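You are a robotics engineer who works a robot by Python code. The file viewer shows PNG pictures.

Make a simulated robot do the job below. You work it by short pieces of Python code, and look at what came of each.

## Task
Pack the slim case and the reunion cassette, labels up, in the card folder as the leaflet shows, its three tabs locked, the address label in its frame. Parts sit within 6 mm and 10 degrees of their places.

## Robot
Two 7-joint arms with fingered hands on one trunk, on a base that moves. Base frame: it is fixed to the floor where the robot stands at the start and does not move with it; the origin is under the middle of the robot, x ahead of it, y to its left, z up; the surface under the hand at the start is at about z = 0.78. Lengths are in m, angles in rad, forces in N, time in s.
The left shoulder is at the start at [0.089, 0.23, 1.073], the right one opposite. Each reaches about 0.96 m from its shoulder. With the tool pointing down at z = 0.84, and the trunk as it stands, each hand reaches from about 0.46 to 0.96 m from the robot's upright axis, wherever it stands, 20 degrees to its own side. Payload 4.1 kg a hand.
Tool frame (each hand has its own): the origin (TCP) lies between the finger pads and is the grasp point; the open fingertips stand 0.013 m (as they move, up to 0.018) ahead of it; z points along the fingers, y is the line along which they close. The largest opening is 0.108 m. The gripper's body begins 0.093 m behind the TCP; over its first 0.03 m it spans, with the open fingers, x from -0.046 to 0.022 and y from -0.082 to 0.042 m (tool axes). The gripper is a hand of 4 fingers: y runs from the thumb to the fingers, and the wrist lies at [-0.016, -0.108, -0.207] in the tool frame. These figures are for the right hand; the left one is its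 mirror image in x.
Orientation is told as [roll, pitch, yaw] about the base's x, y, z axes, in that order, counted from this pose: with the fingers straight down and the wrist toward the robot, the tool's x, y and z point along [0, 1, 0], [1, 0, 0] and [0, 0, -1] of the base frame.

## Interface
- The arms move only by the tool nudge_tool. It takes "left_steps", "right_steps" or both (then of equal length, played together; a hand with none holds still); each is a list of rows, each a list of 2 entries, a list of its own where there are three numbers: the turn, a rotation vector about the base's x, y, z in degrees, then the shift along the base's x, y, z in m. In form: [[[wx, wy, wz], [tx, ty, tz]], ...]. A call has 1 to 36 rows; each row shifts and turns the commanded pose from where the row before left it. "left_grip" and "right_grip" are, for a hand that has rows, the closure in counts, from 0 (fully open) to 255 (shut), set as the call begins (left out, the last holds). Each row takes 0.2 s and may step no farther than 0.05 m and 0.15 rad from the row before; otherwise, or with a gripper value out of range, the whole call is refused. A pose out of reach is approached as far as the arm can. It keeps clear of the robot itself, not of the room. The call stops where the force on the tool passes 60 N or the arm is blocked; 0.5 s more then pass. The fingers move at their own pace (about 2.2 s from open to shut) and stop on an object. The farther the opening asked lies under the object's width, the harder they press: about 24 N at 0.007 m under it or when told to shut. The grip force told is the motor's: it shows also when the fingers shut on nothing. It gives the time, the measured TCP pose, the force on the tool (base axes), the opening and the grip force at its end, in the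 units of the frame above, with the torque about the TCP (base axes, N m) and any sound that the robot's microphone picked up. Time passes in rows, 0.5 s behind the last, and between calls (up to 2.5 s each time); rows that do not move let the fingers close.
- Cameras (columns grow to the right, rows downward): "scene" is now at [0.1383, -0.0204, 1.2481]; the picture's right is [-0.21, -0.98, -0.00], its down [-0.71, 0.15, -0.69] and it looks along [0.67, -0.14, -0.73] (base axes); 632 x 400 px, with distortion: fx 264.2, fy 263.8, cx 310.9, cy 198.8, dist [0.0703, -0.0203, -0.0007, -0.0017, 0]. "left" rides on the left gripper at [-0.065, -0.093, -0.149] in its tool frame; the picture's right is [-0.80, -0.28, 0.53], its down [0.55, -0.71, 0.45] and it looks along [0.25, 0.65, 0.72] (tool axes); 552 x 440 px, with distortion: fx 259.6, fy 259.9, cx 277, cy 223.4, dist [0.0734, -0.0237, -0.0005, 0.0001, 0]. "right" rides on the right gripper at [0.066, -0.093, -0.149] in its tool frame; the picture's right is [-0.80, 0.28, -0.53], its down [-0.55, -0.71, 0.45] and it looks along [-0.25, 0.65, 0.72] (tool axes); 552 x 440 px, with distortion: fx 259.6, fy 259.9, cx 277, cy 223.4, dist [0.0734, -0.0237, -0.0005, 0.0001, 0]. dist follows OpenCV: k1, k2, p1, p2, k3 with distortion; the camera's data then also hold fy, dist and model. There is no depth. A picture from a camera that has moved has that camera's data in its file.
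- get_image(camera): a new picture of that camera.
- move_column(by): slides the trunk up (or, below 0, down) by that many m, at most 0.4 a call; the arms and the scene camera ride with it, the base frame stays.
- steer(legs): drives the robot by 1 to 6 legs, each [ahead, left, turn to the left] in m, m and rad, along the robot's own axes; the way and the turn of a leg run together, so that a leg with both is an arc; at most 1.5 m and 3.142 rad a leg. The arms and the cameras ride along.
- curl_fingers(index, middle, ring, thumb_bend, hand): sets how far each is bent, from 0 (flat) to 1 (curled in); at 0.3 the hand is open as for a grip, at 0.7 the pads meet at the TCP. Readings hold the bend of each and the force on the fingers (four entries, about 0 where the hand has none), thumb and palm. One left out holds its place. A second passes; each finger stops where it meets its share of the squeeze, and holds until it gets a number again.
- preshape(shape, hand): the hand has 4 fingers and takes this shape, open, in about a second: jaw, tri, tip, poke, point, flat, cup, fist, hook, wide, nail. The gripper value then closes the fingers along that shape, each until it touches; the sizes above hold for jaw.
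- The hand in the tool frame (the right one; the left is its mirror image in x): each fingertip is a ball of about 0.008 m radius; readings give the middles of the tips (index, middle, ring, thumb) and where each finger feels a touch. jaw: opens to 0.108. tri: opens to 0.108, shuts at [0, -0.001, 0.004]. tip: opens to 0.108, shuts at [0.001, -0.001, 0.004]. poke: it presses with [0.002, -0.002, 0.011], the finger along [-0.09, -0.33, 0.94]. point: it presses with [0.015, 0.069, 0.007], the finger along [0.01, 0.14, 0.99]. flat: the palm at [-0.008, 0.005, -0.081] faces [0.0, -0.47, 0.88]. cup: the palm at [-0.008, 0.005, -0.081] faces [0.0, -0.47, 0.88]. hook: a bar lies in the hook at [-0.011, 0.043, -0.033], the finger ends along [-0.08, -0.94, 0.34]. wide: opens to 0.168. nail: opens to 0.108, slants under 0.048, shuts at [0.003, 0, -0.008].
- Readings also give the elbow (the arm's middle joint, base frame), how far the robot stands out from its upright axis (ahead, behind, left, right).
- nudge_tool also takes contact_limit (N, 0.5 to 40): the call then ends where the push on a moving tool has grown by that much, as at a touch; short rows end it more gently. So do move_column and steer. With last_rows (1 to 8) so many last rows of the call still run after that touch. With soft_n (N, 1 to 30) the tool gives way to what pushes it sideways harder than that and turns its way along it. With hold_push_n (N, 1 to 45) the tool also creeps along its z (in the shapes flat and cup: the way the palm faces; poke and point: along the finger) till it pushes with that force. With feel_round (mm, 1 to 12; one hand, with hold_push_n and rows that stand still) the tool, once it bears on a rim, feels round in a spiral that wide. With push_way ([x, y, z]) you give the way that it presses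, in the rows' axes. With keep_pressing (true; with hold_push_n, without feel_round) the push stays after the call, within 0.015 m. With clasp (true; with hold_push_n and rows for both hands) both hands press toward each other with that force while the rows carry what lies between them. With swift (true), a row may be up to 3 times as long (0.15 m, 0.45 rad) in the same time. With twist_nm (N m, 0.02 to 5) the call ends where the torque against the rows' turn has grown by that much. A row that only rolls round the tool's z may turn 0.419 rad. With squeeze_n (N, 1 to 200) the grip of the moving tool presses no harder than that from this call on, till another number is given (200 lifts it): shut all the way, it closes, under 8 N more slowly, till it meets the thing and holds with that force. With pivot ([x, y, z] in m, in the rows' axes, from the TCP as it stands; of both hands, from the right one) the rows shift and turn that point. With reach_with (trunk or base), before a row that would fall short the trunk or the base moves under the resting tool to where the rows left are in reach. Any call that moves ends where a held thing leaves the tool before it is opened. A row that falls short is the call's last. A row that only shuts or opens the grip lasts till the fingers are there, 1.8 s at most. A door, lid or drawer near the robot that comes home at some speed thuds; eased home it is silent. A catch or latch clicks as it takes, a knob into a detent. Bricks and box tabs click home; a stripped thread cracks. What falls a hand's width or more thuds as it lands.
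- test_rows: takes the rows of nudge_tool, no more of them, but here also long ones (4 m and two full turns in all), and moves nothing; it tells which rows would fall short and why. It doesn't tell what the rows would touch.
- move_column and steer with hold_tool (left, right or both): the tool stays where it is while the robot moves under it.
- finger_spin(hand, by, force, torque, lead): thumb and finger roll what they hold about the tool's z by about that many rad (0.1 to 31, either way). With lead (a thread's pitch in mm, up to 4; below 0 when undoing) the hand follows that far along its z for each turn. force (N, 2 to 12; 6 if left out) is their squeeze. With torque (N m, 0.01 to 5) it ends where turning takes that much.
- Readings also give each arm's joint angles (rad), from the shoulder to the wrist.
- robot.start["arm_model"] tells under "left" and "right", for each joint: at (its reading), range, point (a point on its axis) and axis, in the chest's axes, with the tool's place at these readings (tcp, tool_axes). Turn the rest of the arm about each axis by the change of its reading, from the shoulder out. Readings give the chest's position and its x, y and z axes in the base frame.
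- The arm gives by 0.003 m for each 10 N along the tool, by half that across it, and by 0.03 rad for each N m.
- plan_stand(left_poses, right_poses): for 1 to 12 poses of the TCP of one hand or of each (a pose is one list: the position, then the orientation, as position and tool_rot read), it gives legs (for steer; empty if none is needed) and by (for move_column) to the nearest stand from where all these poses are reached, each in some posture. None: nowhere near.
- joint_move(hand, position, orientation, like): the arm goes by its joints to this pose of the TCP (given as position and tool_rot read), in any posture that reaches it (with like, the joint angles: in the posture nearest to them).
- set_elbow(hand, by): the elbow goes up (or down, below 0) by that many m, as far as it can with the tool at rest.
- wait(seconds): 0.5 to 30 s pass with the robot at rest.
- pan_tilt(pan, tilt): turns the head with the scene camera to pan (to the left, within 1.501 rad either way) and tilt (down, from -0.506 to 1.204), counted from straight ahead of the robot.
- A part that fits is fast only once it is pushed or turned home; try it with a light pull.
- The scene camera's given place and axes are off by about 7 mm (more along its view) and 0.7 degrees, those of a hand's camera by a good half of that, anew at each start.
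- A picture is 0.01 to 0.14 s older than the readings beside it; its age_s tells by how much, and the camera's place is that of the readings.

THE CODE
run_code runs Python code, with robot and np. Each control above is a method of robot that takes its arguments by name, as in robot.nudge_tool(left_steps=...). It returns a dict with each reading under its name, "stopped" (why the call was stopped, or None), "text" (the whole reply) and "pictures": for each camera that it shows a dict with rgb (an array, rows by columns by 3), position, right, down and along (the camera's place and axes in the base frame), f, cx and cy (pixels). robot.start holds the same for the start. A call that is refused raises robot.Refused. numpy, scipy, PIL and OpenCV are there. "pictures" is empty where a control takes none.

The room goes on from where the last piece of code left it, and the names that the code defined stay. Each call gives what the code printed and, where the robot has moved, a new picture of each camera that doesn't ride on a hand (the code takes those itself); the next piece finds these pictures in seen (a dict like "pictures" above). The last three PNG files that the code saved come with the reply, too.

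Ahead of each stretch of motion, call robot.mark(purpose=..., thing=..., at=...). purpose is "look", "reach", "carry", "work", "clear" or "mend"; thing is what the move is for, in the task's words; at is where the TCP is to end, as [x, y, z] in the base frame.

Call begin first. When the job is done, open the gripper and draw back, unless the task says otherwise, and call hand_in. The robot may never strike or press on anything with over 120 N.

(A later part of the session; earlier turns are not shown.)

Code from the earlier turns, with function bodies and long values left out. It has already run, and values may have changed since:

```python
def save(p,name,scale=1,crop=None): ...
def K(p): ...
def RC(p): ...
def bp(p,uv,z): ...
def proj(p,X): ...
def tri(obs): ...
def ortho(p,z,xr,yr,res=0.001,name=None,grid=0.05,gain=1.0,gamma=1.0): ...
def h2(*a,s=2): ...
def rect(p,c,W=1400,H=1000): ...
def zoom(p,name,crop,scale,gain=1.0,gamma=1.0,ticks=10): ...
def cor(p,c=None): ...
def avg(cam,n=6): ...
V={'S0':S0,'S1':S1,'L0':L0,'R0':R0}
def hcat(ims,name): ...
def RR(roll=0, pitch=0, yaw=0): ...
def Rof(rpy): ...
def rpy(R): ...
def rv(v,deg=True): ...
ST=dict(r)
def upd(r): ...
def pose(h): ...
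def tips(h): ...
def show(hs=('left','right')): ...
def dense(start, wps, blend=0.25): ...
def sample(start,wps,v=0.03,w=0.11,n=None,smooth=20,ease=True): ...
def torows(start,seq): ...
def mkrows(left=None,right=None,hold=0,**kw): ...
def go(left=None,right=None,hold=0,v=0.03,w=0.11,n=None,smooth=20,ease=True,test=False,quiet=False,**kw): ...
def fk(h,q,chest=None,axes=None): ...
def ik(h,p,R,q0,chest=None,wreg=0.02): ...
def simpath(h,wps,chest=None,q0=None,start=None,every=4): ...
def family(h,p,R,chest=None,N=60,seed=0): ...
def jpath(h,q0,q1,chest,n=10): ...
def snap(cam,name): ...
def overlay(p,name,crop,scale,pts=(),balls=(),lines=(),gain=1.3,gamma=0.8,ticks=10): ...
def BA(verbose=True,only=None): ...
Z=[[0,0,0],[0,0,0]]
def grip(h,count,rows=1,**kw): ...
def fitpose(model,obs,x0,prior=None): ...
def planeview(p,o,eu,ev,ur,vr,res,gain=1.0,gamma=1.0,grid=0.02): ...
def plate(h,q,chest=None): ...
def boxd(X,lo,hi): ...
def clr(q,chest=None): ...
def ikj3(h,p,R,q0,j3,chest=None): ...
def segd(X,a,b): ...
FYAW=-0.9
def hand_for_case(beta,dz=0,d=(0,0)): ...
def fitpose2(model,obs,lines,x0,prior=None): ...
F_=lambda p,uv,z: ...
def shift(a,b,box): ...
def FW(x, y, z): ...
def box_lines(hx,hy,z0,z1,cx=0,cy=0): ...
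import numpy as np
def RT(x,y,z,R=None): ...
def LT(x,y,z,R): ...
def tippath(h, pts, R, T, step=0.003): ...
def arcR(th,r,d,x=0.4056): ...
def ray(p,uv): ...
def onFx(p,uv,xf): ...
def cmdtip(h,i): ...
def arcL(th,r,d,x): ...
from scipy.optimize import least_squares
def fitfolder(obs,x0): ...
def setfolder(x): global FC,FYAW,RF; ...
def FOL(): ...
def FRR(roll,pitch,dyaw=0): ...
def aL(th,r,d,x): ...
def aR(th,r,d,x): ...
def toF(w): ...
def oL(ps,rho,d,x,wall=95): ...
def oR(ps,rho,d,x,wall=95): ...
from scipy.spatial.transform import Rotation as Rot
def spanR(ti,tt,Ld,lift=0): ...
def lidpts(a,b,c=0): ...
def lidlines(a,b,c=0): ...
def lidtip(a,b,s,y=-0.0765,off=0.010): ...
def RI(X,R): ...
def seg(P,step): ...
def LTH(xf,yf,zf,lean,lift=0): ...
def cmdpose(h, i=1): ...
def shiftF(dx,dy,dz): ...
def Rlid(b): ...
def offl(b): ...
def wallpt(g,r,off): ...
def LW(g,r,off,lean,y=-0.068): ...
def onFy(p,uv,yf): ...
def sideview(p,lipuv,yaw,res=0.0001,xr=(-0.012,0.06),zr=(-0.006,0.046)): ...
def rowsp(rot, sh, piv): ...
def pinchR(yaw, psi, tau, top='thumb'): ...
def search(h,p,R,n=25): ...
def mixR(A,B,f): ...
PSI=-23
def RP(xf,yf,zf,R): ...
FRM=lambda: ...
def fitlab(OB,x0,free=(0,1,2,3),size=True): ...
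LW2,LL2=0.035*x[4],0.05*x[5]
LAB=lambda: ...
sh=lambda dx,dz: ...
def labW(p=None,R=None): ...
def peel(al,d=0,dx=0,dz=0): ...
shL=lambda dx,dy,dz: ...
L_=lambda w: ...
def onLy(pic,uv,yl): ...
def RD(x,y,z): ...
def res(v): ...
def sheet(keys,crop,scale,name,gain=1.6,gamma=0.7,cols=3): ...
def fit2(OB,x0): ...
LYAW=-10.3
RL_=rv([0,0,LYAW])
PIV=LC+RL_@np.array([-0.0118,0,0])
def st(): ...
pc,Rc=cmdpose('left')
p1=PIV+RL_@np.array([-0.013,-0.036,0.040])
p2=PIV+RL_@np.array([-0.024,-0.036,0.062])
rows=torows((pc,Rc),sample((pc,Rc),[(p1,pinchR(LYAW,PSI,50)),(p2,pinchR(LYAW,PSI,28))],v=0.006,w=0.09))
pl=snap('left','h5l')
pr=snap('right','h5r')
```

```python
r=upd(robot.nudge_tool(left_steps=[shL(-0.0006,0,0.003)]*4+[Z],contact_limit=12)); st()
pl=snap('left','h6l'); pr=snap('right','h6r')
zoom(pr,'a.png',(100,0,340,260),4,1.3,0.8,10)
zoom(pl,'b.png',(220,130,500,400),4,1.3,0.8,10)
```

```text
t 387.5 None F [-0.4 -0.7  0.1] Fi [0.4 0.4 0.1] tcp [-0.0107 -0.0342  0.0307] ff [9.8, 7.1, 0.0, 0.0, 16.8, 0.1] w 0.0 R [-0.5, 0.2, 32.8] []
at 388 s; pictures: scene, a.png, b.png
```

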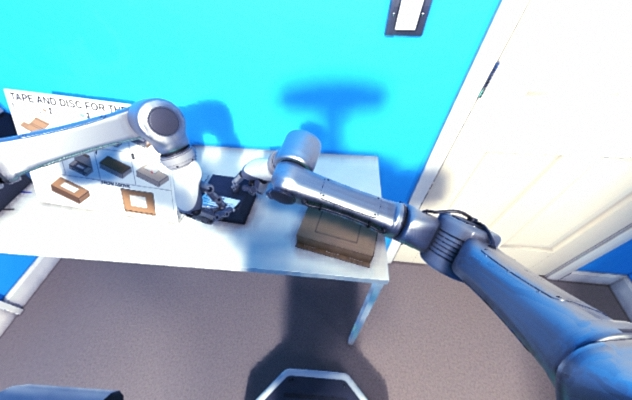

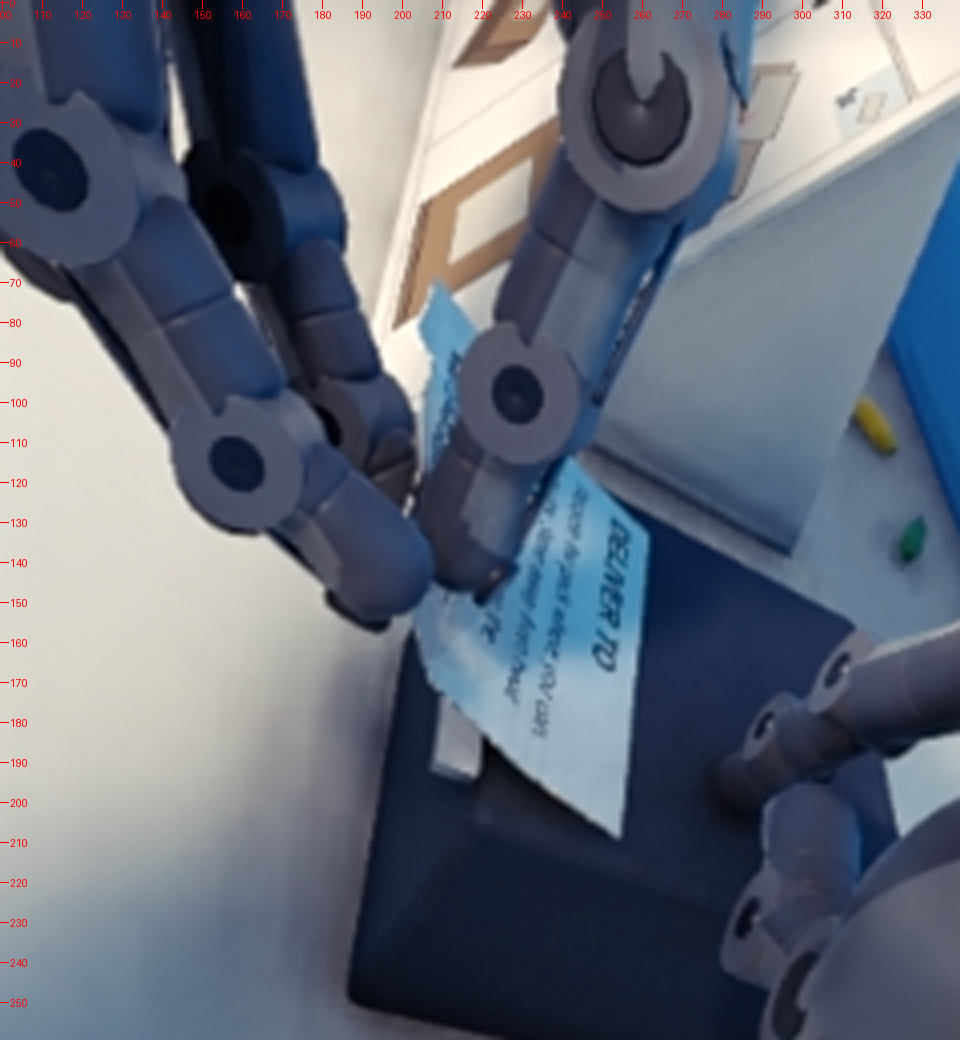

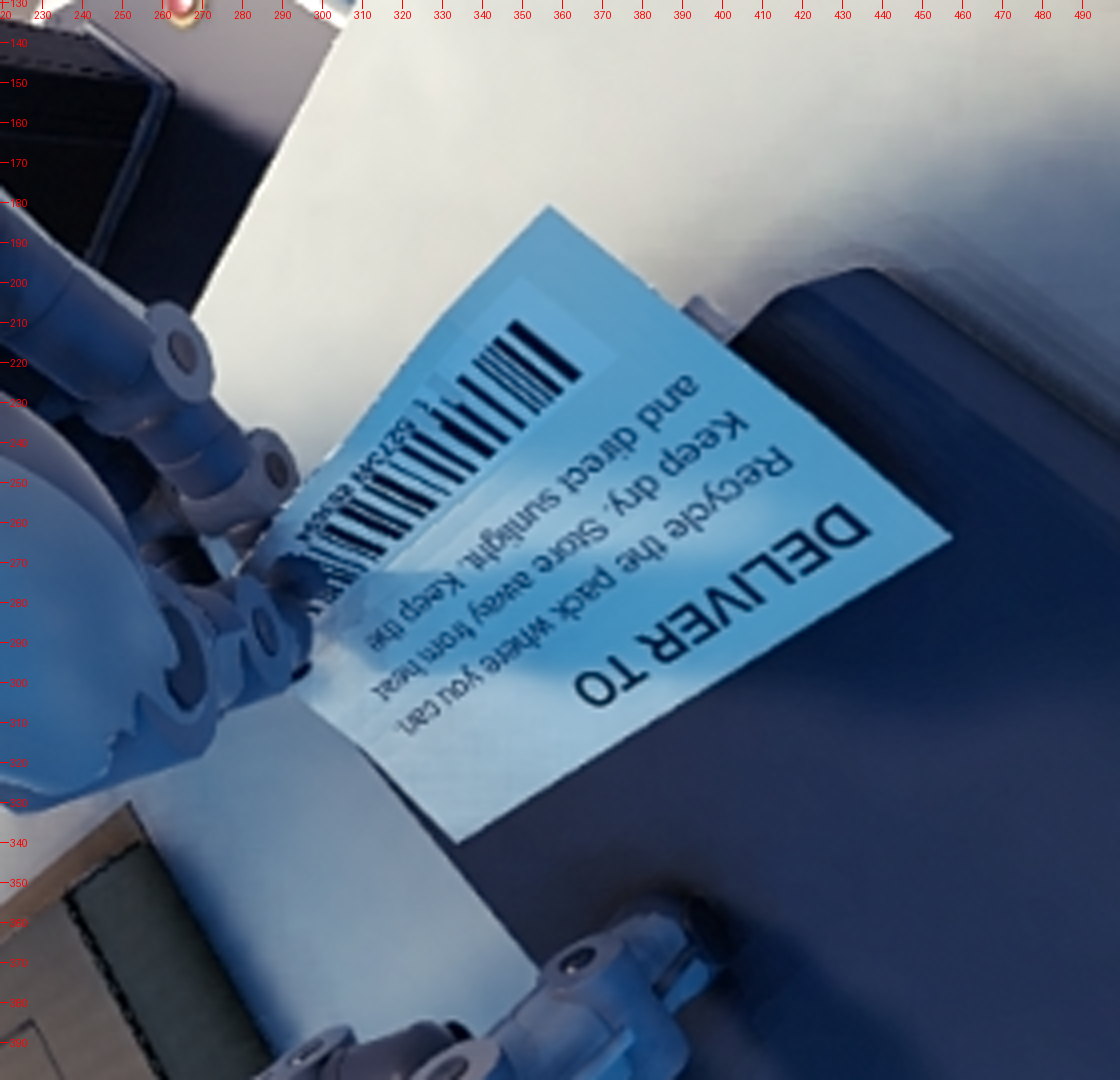

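```python
pc,Rc=cmdpose('left')
p1=PIV+RL_@np.array([-0.016,-0.035,0.046]); p2=PIV+RL_@np.array([-0.026,-0.036,0.064])
rows=torows((pc,Rc),sample((pc,Rc),[(p1,pinchR(LYAW,PSI,50)),(p2,pinchR(LYAW,PSI,28))],v=0.006,w=0.1))
r=upd(robot.nudge_tool(left_steps=rows+[Z],contact_limit=12)); st(); show('left')
pl=snap('left','h7l'); pr=snap('right','h7r')
zoom(pr,'a.png',(100,0,340,260),4,1.3,0.8,10)
zoom(pl,'b.png',(220,130,500,400),4,1.3,0.8,10)
```

```text
t 390.1 None F [-0.4 -0.7  0.1] Fi [-0.1 -0.3  0. ] tcp [-0.0253 -0.0366  0.0645] ff [8.7, 6.9, 0.1, 0.1, 15.8, 0.0] w 0.0 R [-1.2, -1.0, 33.4] []
t 390.1 stopped None base [-0.1063, -0.5288, -0.007] chest [-0.107, -0.5285, 1.1975]
left pos [0.3892, -0.2814, 0.9199] rpy [ 22.2  61.5 169.4] F [-0.2, -0.3, 0.0] M [0.03, -0.02, 0.0] w 0.0 gf 24.0 jaw
   elbow [0.0973, 0.0731, 1.1795] q [0.614, 1.461, -0.845, 2.178, -1.752, 0.888, 0.38] ff [8.7, 6.9, 0.1, 0.1, 15.8, 0.0]
   tips [[0.3948, -0.2749, 0.9115], [0.384, -0.2901, 0.9145], [0.3755, -0.3043, 0.9227], [0.3942, -0.2811, 0.923]]
  >> left_touch: [[-0.0089, 0.0008, 0.0032], [0.0098, 0.0017, 0.0016], -, [-0.0006, 0.0003, 0.0032]]
  >> right_still pressing with: 33
  >> right_touch: [[0.0178, 0.0724, 0.0051], -, -, -]
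  >> left joints allow a turn about the tool's z of: [1.047, -4.189]
at 390 s; pictures: scene, a.png, b.png
```

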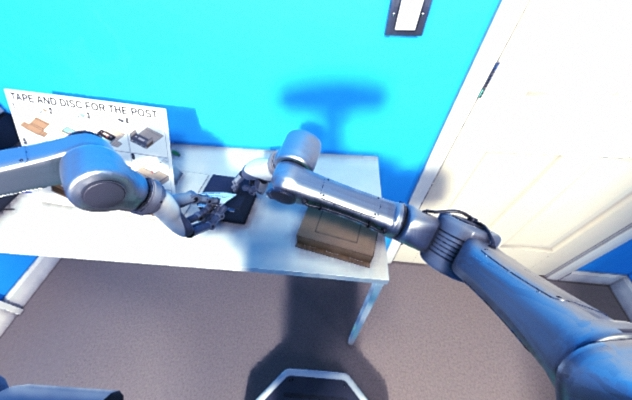

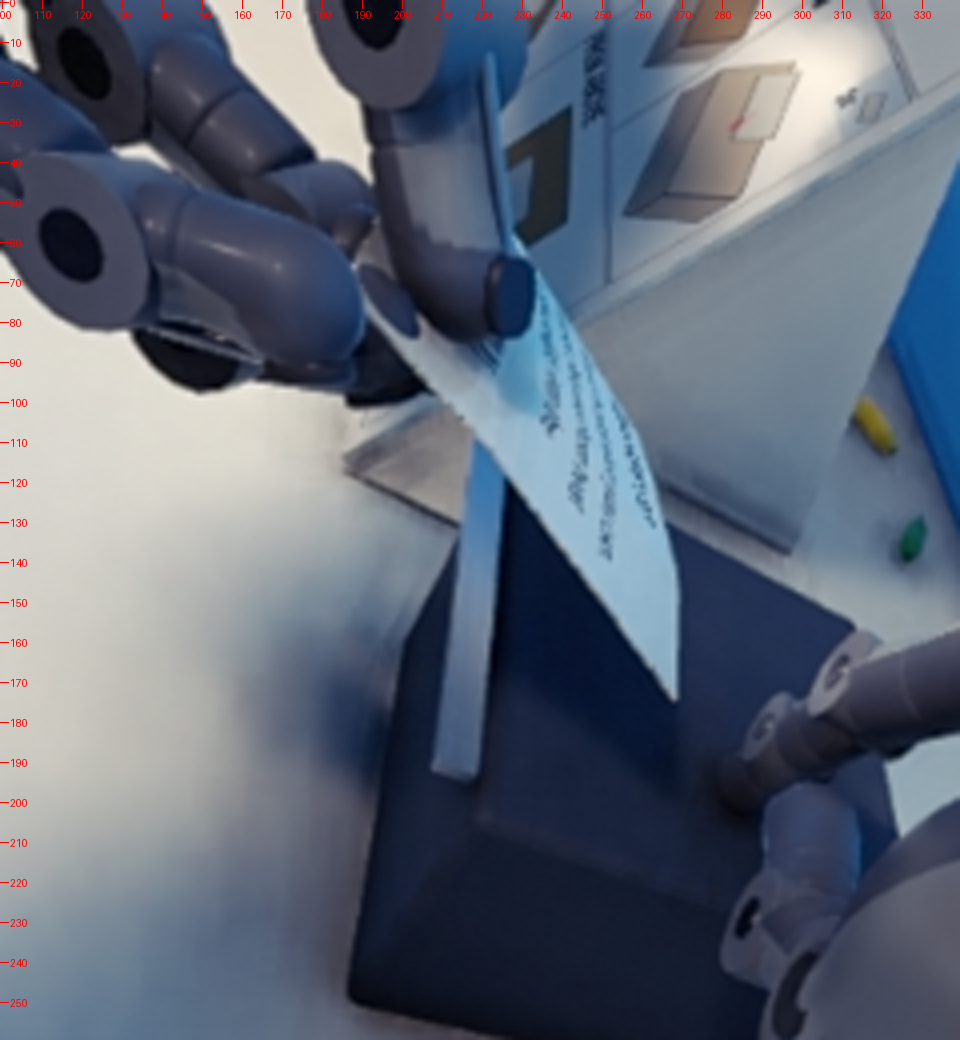

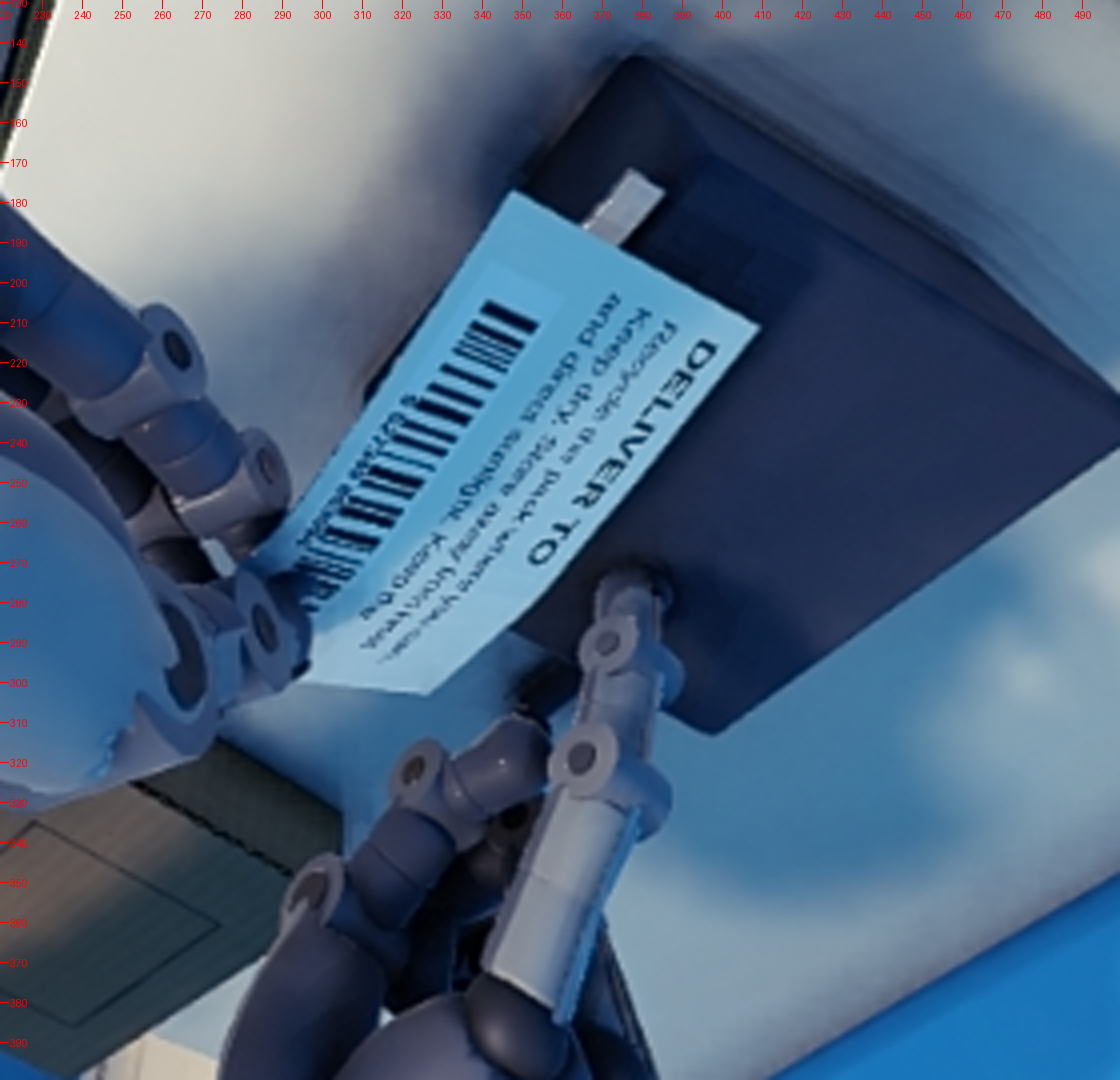

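```python
ps=snap('scene','h7s')
def labpts(x):
    # x: tx,ty,tz (of the pinch point in nominal label axes), rx,ry,rz (deg), a1 (front hinge), ph1, ph2 ; returns corners in a frame at the pinch (nominal label axes)
    cw=2*LL2/3; cl=2*LW2/3
    R0=Rot.from_rotvec(np.radians(x[3:6])).as_matrix()
    o=np.array([-0.0255+cl/2,-0.0345,0.0006])   # pinch point from the front hinge's middle
    T=lambda v: x[:3]+R0@(np.array(v,float)-o)
    A=rv([0,x[6],0]); B=rv([-x[7],0,0]); C=rv([-x[7]-x[8],0,0])
    def body(xx,yy):
        if yy<=-cw/2+1e-9: v=np.array([xx,yy,0.])
        elif yy<=cw/2+1e-9: v=np.array([0,-cw/2,0])+B@np.array([xx,yy+cw/2,0])
        else: v=np.array([0,-cw/2,0])+B@np.array([0,cw,0])+C@np.array([xx,yy-cw/2,0])
        return T(A@v)
    return dict(NR=T([-cl,-LL2,0]),HR=body(0,-LL2),FR=body(2*cl,-LL2),FK=body(2*cl,-cw/2),FK2=body(2*cl,cw/2),FL=body(2*cl,LL2),HL=body(0,LL2),NL=body(-cl,LL2),NK2=body(-cl,cw/2))
RN=pinchR(0,PSI,0)   # tool axes in nominal label axes
def labworld(x,P,R):
    Q=R@RN.T
    return {k:P+Q@v for k,v in labpts(x).items()}
def stpose(st,h): return np.array(st[h+'_position']),Rof(st[h+'_tool_rot'])
def fitheld(OB,x0=np.zeros(9),wt=(1/0.003,1/0.003,1/0.002,1/8,1/8,1/8,1/10,1/15,1/6)):
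    def res(x):
        e=[]
        for k,u,n in OB:
            W=labworld(x,*stpose(V[k]['st'],'left')); e+=list((proj(V[k],W[n])[0]-np.array(u))/0.8)
        return np.r_[e,(x-np.r_[np.zeros(7),10,3])*np.array(wt)]
    o=least_squares(res,x0,x_scale=[1e-3]*3+[1]*6); print(o.x.round(4),'res',o.fun[:2*len(OB)].round(1)); return o.x
OB=[('h7l',(347.7,177),'NL'),('h7l',(409.3,211),'FL'),('h7l',(326.3,302.8),'FR'),('h7r',(268.6,175),'FR')]
XH=fitheld(OB)
W=labworld(XH,*pose('left')); print({k:L_(v).tolist() for k,v in W.items()})
OL=lambda W:[[W[k] for k in ('NR','HR','FR','FK','FK2','FL','HL','NL','NK2','NR')]]
overlay(V['h7l'],'a.png',(240,150,440,330),5,lines=OL(W))
overlay(V['h7r'],'b.png',(150,20,320,200),5,lines=OL(W))
overlay(V['h7s'],'c.png',(170,165,270,245),10,lines=OL(W),gain=1.0,gamma=1.2)
```

```text
[ 3.5000e-03 -3.0000e-04  1.2000e-03 -6.2568e+00 -3.1045e+00 -3.6297e+00
  2.1503e+00  5.4348e+00  2.3175e+00] res [-0.1 -0.1 -0.2  0.5  2.7  2.2 -3.1 -0.1]
{'NR': [-0.0306, -0.0514, 0.0692], 'HR': [-0.0094, -0.0526, 0.0593], 'FR': [0.0321, -0.0552, 0.0378], 'FK': [0.0321, -0.0224, 0.0339], 'FK2': [0.0307, 0.01, 0.0272], 'FL': [0.0286, 0.042, 0.0194], 'HL': [-0.0129, 0.0446, 0.0409], 'NL': [-0.0337, 0.0459, 0.0516], 'NK2': [-0.0316, 0.0138, 0.0594]}
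at 390 s; pictures: a.png, b.png, c.png
```

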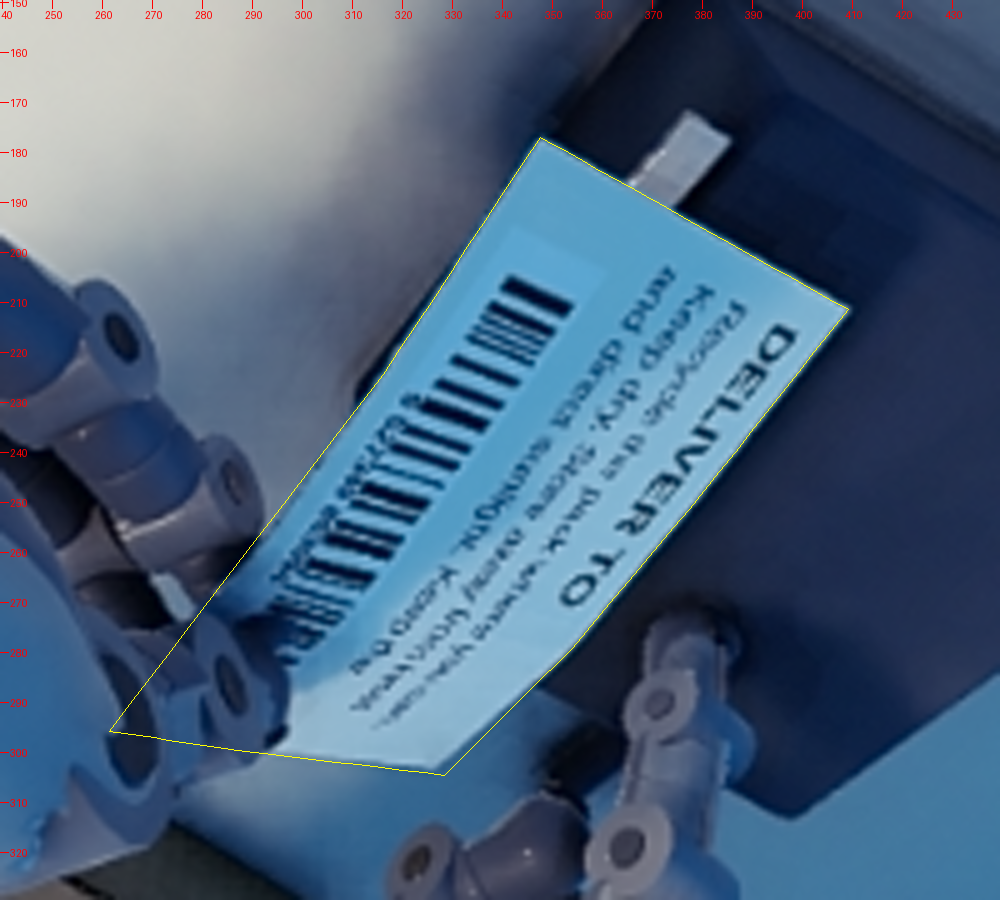

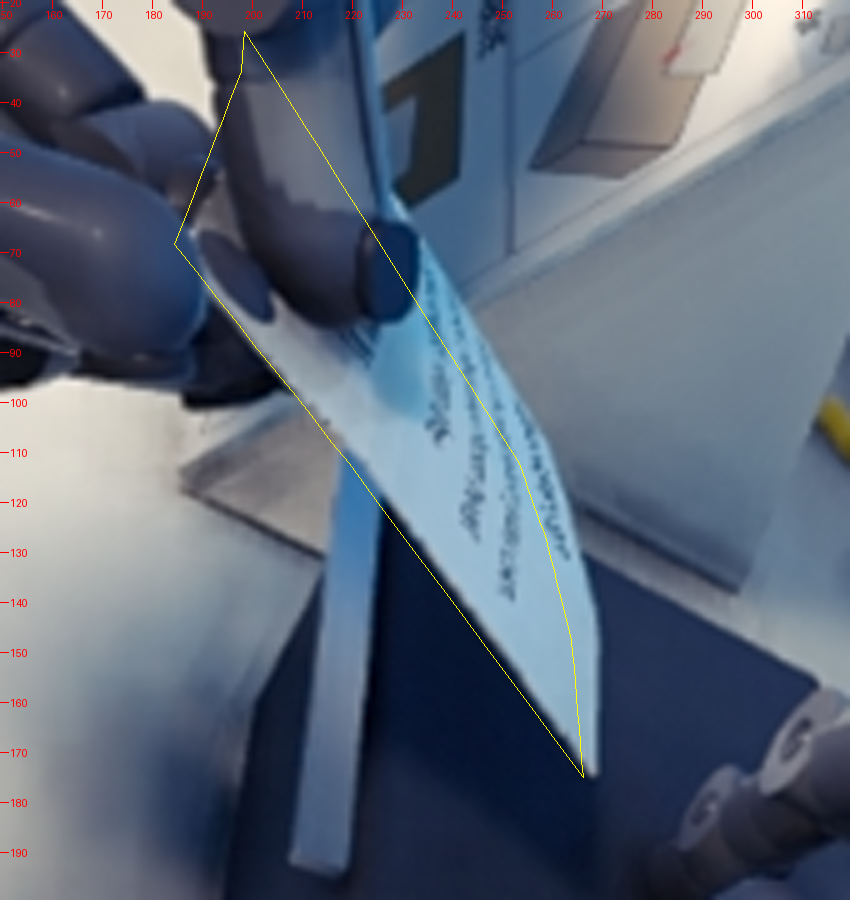

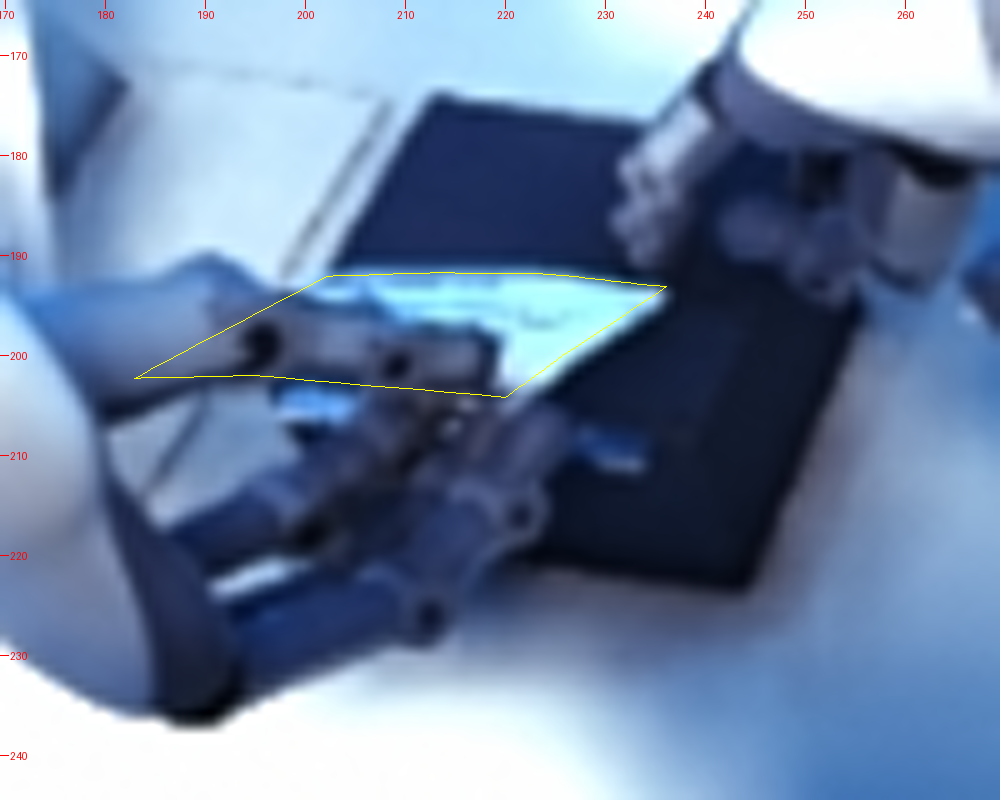

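```python
ZL=0.038
def solvehand(x,slope,zedge,dx=0,dy=0):
    # hand pose so that the far edge is level, parallel to y_f, over its place
    def mk(q):
        R=rv([0,0,FYAW+q[5]])@rv([0,q[4],0])@rv([q[3],0,0])@RN
        return FW(q[0],q[1],q[2]),R
    def res(q):
        W={k:np.array(toF(v)) for k,v in labworld(x,*mk(q)).items()}
        m=(W['FL']+W['FR'])/2; d=(W['FR']-W['HR']+W['FL']-W['HL'])
        return [m[0]-LW2-dx,m[1]-dy,m[2]-zedge,W['FL'][2]-W['FR'][2],W['FL'][0]-W['FR'][0],0.001*(np.degrees(np.arctan2(-d[2],d[0]))-slope)]
    o=least_squares(res,[-0.02,-0.034,0.08,10,28,0],x_scale=[1e-3]*3+[1]*3); return mk(o.x),o.x
(Ph,Rh),q=solvehand(XH,30,ZL+0.016); print(q.round(4),Ph.round(4))
print({k:np.round(toF(v),4).tolist() for k,v in labworld(XH,Ph,Rh).items()})
```

```text
[-2.04000e-02 -3.42000e-02  8.62000e-02  1.28240e+01  3.03854e+01
  4.44900e+00] [ 0.3876 -0.6045  0.8679]
{'NR': [-0.0261, -0.0494, 0.0883], 'HR': [-0.0054, -0.0495, 0.0774], 'FR': [0.0351, -0.0495, 0.054], 'FK': [0.0364, -0.0165, 0.0562], 'FK2': [0.0361, 0.0165, 0.0557], 'FL': [0.0351, 0.0495, 0.054], 'HL': [-0.0054, 0.0495, 0.0774], 'NL': [-0.0257, 0.0495, 0.0891], 'NK2': [-0.0247, 0.0165, 0.0908]}
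at 390 s; pictures: none, as the robot has not moved
```

```python
Rp=FRR(0,0,30)
pcl,Rcl=cmdpose('left'); pcr,Rcr=cmdpose('right'); print(pcr,pose('right')[0])
Wr=RP(0.066,-0.025,ZL+0.045,Rp)
pr0,Rr0=pose('right')
wr=[(pr0+np.array([0.004,-0.002,0.02]),Rr0),(pr0+np.array([0.02,-0.05,0.055]),mixR(Rr0,Rp,0.15)),((pr0+Wr[0])/2+np.array([0.015,0,0.05]),mixR(Rr0,Rp,0.6)),Wr]
wl=[(pcl+np.array([-0.003,-0.10,0.002]),mixR(Rcl,Rh,0.3)),(Ph+np.array([0,0.06,0.028]),mixR(Rcl,Rh,0.9)),(Ph+np.array([0,0,0.006]),Rh)]
sr=sample((pcr,Rcr),wr,n=20); sl=sample((pcl,Rcl),wl,n=20)
sr=sr+[sr[-1]]*4; sl=[(pcl,Rcl)]*4+sl
rowsR=torows((pcr,Rcr),sr); rowsL=torows((pcl,Rcl),sl)
print(max(np.linalg.norm(r[1]) for r in rowsR),max(np.linalg.norm(r[1]) for r in rowsL),max(np.linalg.norm(r[0]) for r in rowsR))
print(robot.test_rows(left_steps=rowsL,right_steps=rowsR)['text'])
TR=np.array(ST['right_fingertips'])
for (a,A),(b,B) in zip(sl,sr):
    Wl=np.array(list(labworld(XH,a,A).values())); tr=b+TR@B.T
    print(round(np.min(np.linalg.norm(Wl[:,None]-tr[None],axis=2)),3),round(Wl[:,2].min(),3),a.round(3),tr[0].round(3))
```

```text
[ 0.46503742 -0.36246772  0.83500774] [ 0.4659 -0.3571  0.8534]
0.020810402230615345 0.0182147810857007 3.673942289965916
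every row is in reach
left fingertips at the last pose, as now bent (base frame): [[0.393, -0.597, 0.866], [0.382, -0.611, 0.867], [0.371, -0.625, 0.872], [0.392, -0.605, 0.877]]
right fingertips at the last pose, as now bent (base frame): [[0.474, -0.616, 0.865], [0.521, -0.682, 0.926], [0.536, -0.68, 0.932], [0.488, -0.648, 0.894]]
0.04 0.871 [ 0.388 -0.281  0.919] [ 0.485 -0.294  0.843]
0.037 0.871 [ 0.388 -0.281  0.919] [ 0.487 -0.293  0.86 ]
0.044 0.871 [ 0.388 -0.281  0.919] [ 0.489 -0.296  0.882]
0.052 0.871 [ 0.388 -0.281  0.919] [ 0.492 -0.311  0.894]
0.058 0.872 [ 0.388 -0.287  0.919] [ 0.495 -0.327  0.906]
0.063 0.872 [ 0.388 -0.3    0.919] [ 0.496 -0.345  0.914]
0.063 0.874 [ 0.387 -0.318  0.92 ] [ 0.495 -0.365  0.914]
0.062 0.875 [ 0.387 -0.336  0.92 ] [ 0.493 -0.385  0.913]
0.062 0.876 [ 0.386 -0.355  0.92 ] [ 0.492 -0.406  0.913]
0.062 0.877 [ 0.386 -0.373  0.921] [ 0.49  -0.427  0.912]
0.063 0.877 [ 0.386 -0.391  0.919] [ 0.489 -0.448  0.911]
0.062 0.875 [ 0.386 -0.409  0.917] [ 0.487 -0.469  0.906]
0.061 0.873 [ 0.386 -0.427  0.914] [ 0.485 -0.489  0.9  ]
0.06 0.872 [ 0.386 -0.445  0.911] [ 0.483 -0.51   0.894]
0.06 0.87 [ 0.387 -0.463  0.908] [ 0.481 -0.531  0.889]
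0.06 0.868 [ 0.387 -0.481  0.906] [ 0.479 -0.552  0.883]
0.061 0.866 [ 0.387 -0.499  0.903] [ 0.478 -0.573  0.877]
0.062 0.865 [ 0.387 -0.517  0.9  ] [ 0.476 -0.594  0.871]
0.059 0.863 [ 0.387 -0.535  0.897] [ 0.475 -0.609  0.867]
0.051 0.859 [ 0.388 -0.553  0.893] [ 0.474 -0.616  0.865]
0.042 0.854 [ 0.388 -0.57   0.887] [ 0.474 -0.616  0.865]
0.04 0.848 [ 0.388 -0.587  0.88 ] [ 0.474 -0.616  0.865]
0.039 0.844 [ 0.388 -0.599  0.876] [ 0.474 -0.616  0.865]
0.038 0.842 [ 0.388 -0.605  0.874] [ 0.474 -0.616  0.865]
at 390 s; pictures: scene
```

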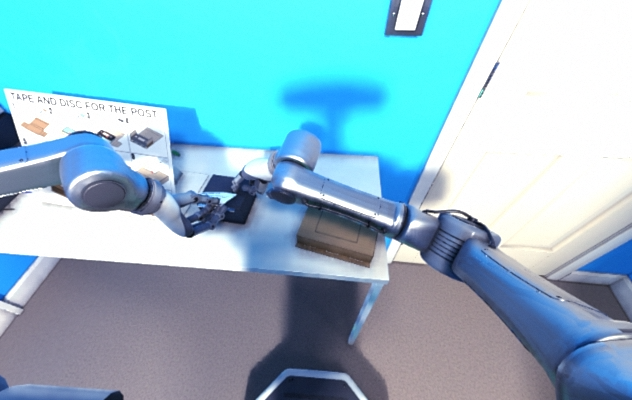

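```python
robot.mark(purpose='carry',thing='address label to its frame on the folder',at=(Ph+np.array([0,0,0.006])).tolist())
r=upd(robot.nudge_tool(left_steps=rowsL+[Z],right_steps=rowsR+[Z])); show(['left','right'])
pl=snap('left','h8l'); pr=snap('right','h8r'); ps=snap('scene','h8s')
W=labworld(XH,*pose('left'))
overlay(pl,'a.png',(220,130,460,370),4,lines=OL(W)+FRM())
overlay(pr,'b.png',(100,40,380,300),4,lines=OL(W)+FRM())
overlay(ps,'c.png',(270,170,400,280),8,lines=OL(W)+FRM(),gain=1.0,gamma=1.0)
```

```text
t 396.3 stopped None base [-0.1063, -0.5288, -0.007] chest [-0.1018, -0.5303, 1.1959]
left pos [0.3877, -0.6025, 0.8715] rpy [  0.2  59.4 144.9] F [-0.2, 0.1, 0.0] M [-0.02, 0.0, -0.02] w 0.0 gf 23.8 jaw
   elbow [0.3191, -0.2156, 1.0409] q [1.042, 0.45, -1.129, 1.983, -2.309, 1.545, 0.974] ff [10.0, 7.8, 0.1, 0.1, 19.2, 0.0]
   tips [[0.3947, -0.5939, 0.8655], [0.3824, -0.6109, 0.864], [0.3719, -0.6242, 0.8695], [0.3925, -0.6032, 0.8747]]
right pos [0.5071, -0.6766, 0.8653] rpy [  0.   -0.6 106.1] F [-0.3, -0.3, 1.6] M [-0.03, -0.01, -0.05] w 0.0002 gf 0.0 point
   elbow [0.2678, -0.9704, 1.0538] q [0.888, 0.752, -0.754, 1.641, 1.696, -1.41, -0.993] ff [0.1, 0.0, 0.0, 0.0, 0.0, 0.0]
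   tips [[0.475, -0.616, 0.8658], [0.5207, -0.6813, 0.9264], [0.5365, -0.6793, 0.9321], [0.4867, -0.647, 0.8949]]
  >> left_touch: [[-0.0114, 0.0, 0.0026], [0.0103, 0.0012, 0.0025], -, [-0.0021, 0.0, 0.0032]]
  >> left joints allow a turn about the tool's z of: [2.269, -3.316]
  >> right joints allow a turn about the tool's z of: [2.443, -2.443]
at 396 s; pictures: scene, a.png, b.png, c.png
```

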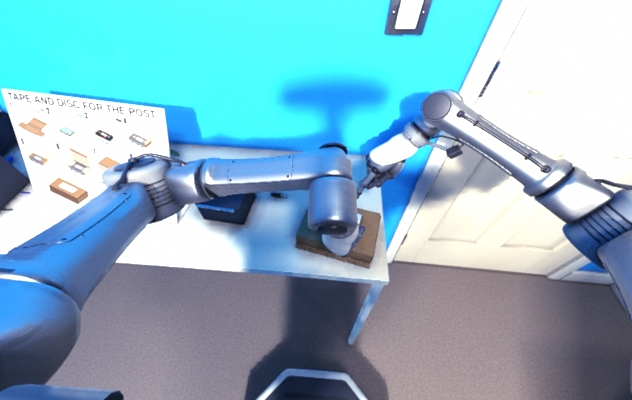

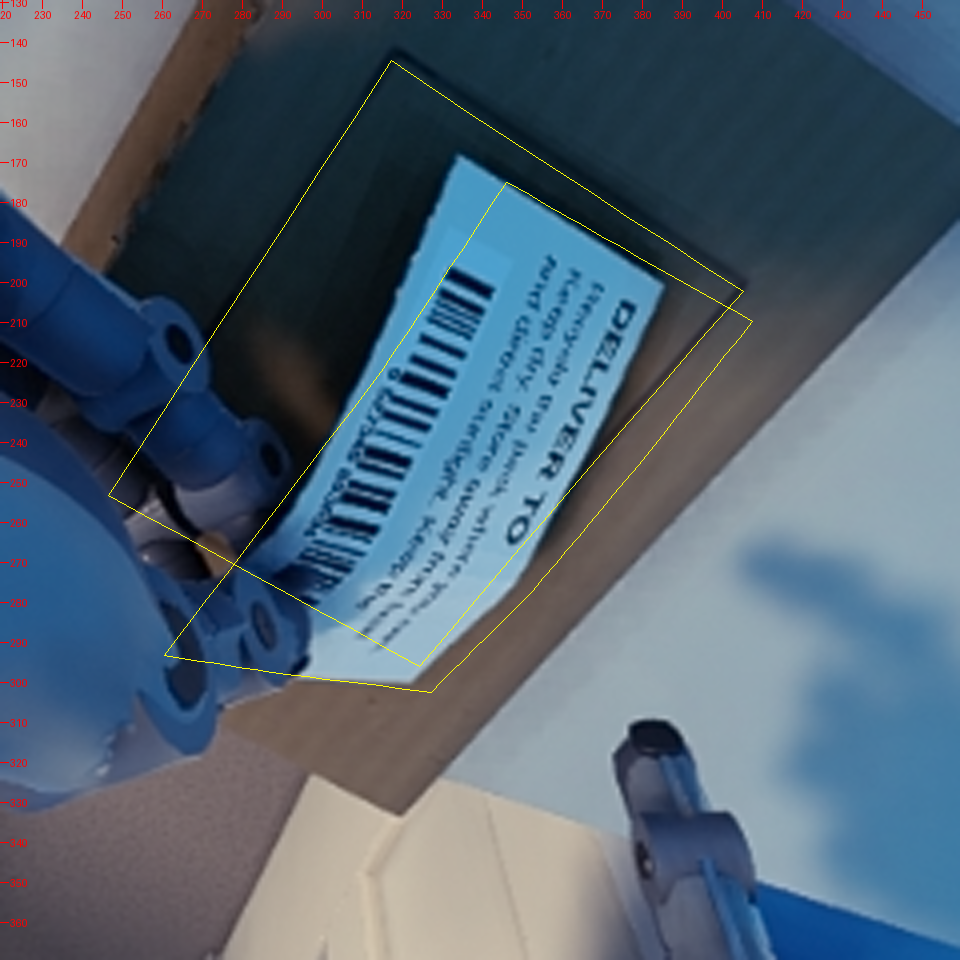

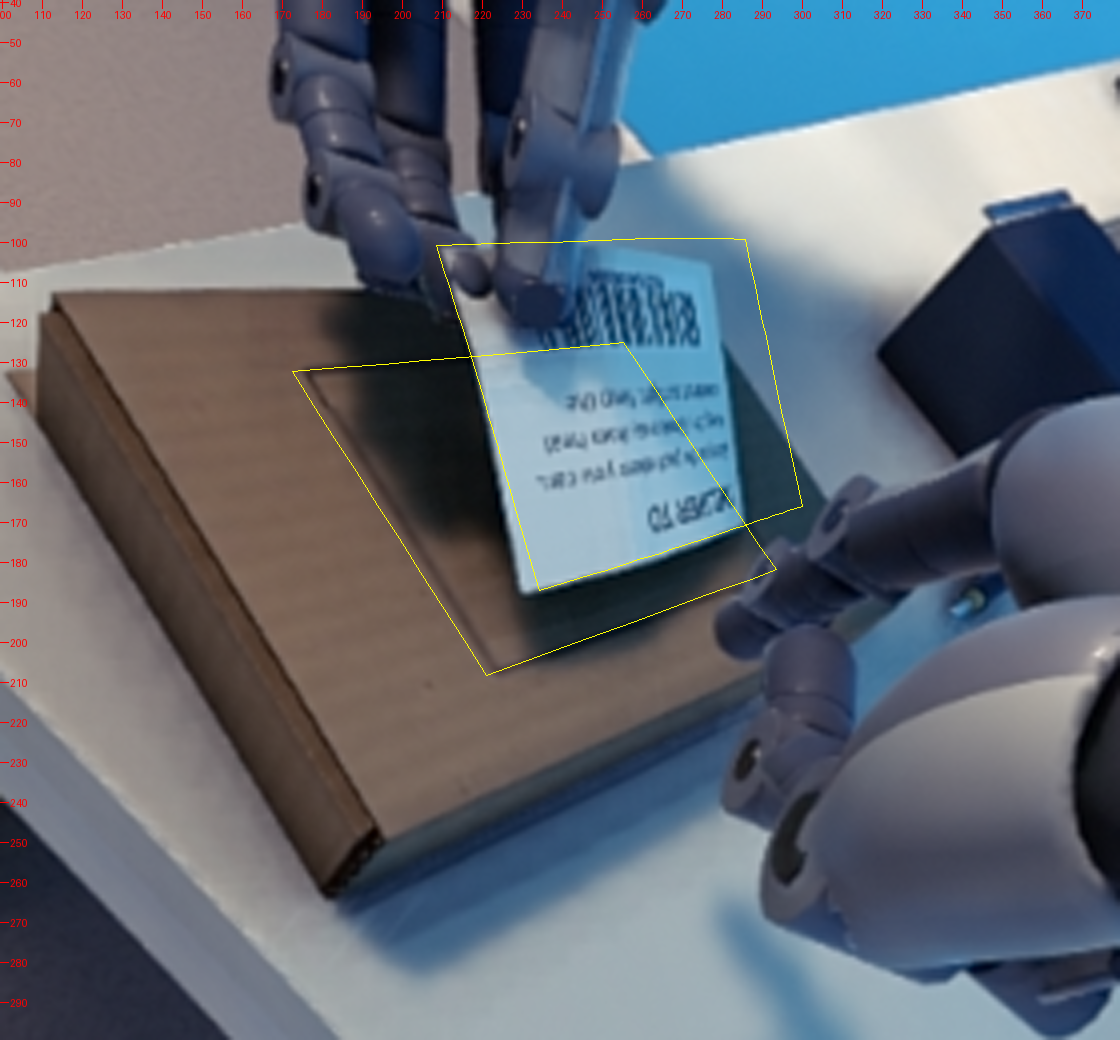

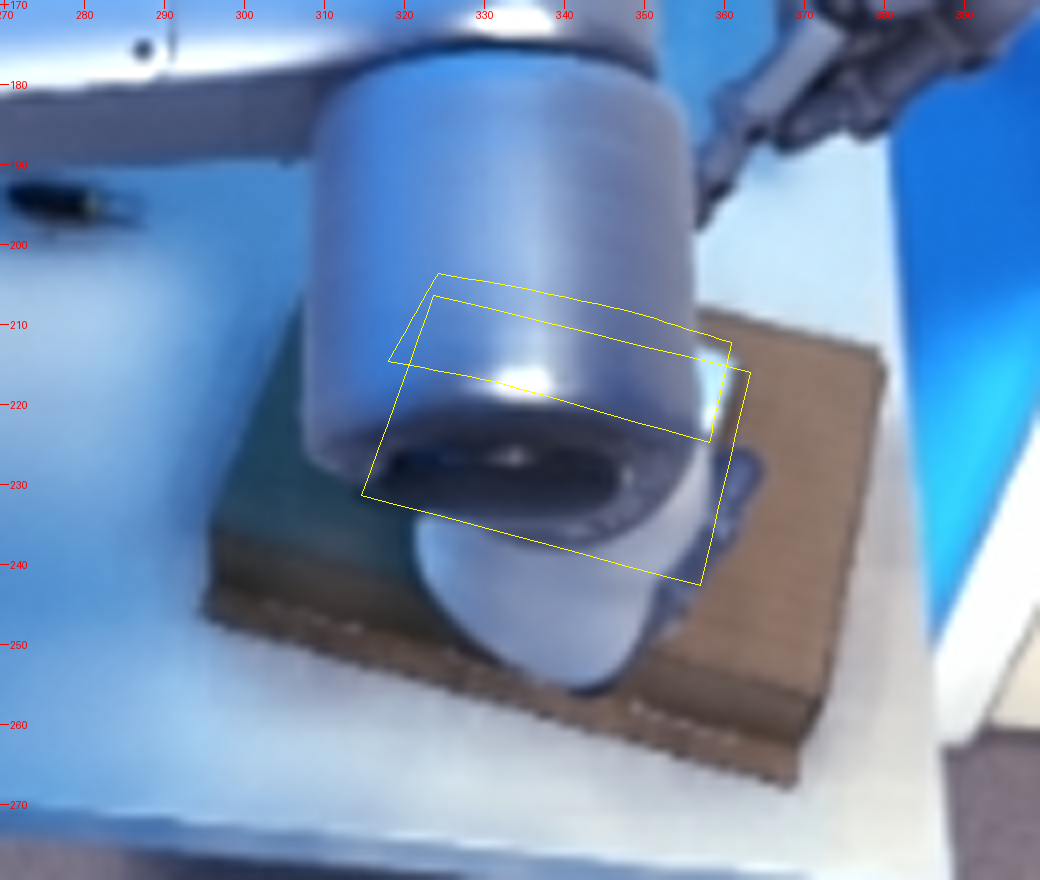

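```python
zoom(pl,'a.png',(295,130,420,220),9,3.5,0.9,5)
zoom(pl,'b.png',(270,160,400,310),7,1.2,0.8,10)
zoom(pr,'c.png',(165,90,310,215),8,1.6,0.8,10)
```

```text
at 396 s; pictures: a.png, b.png, c.png
```

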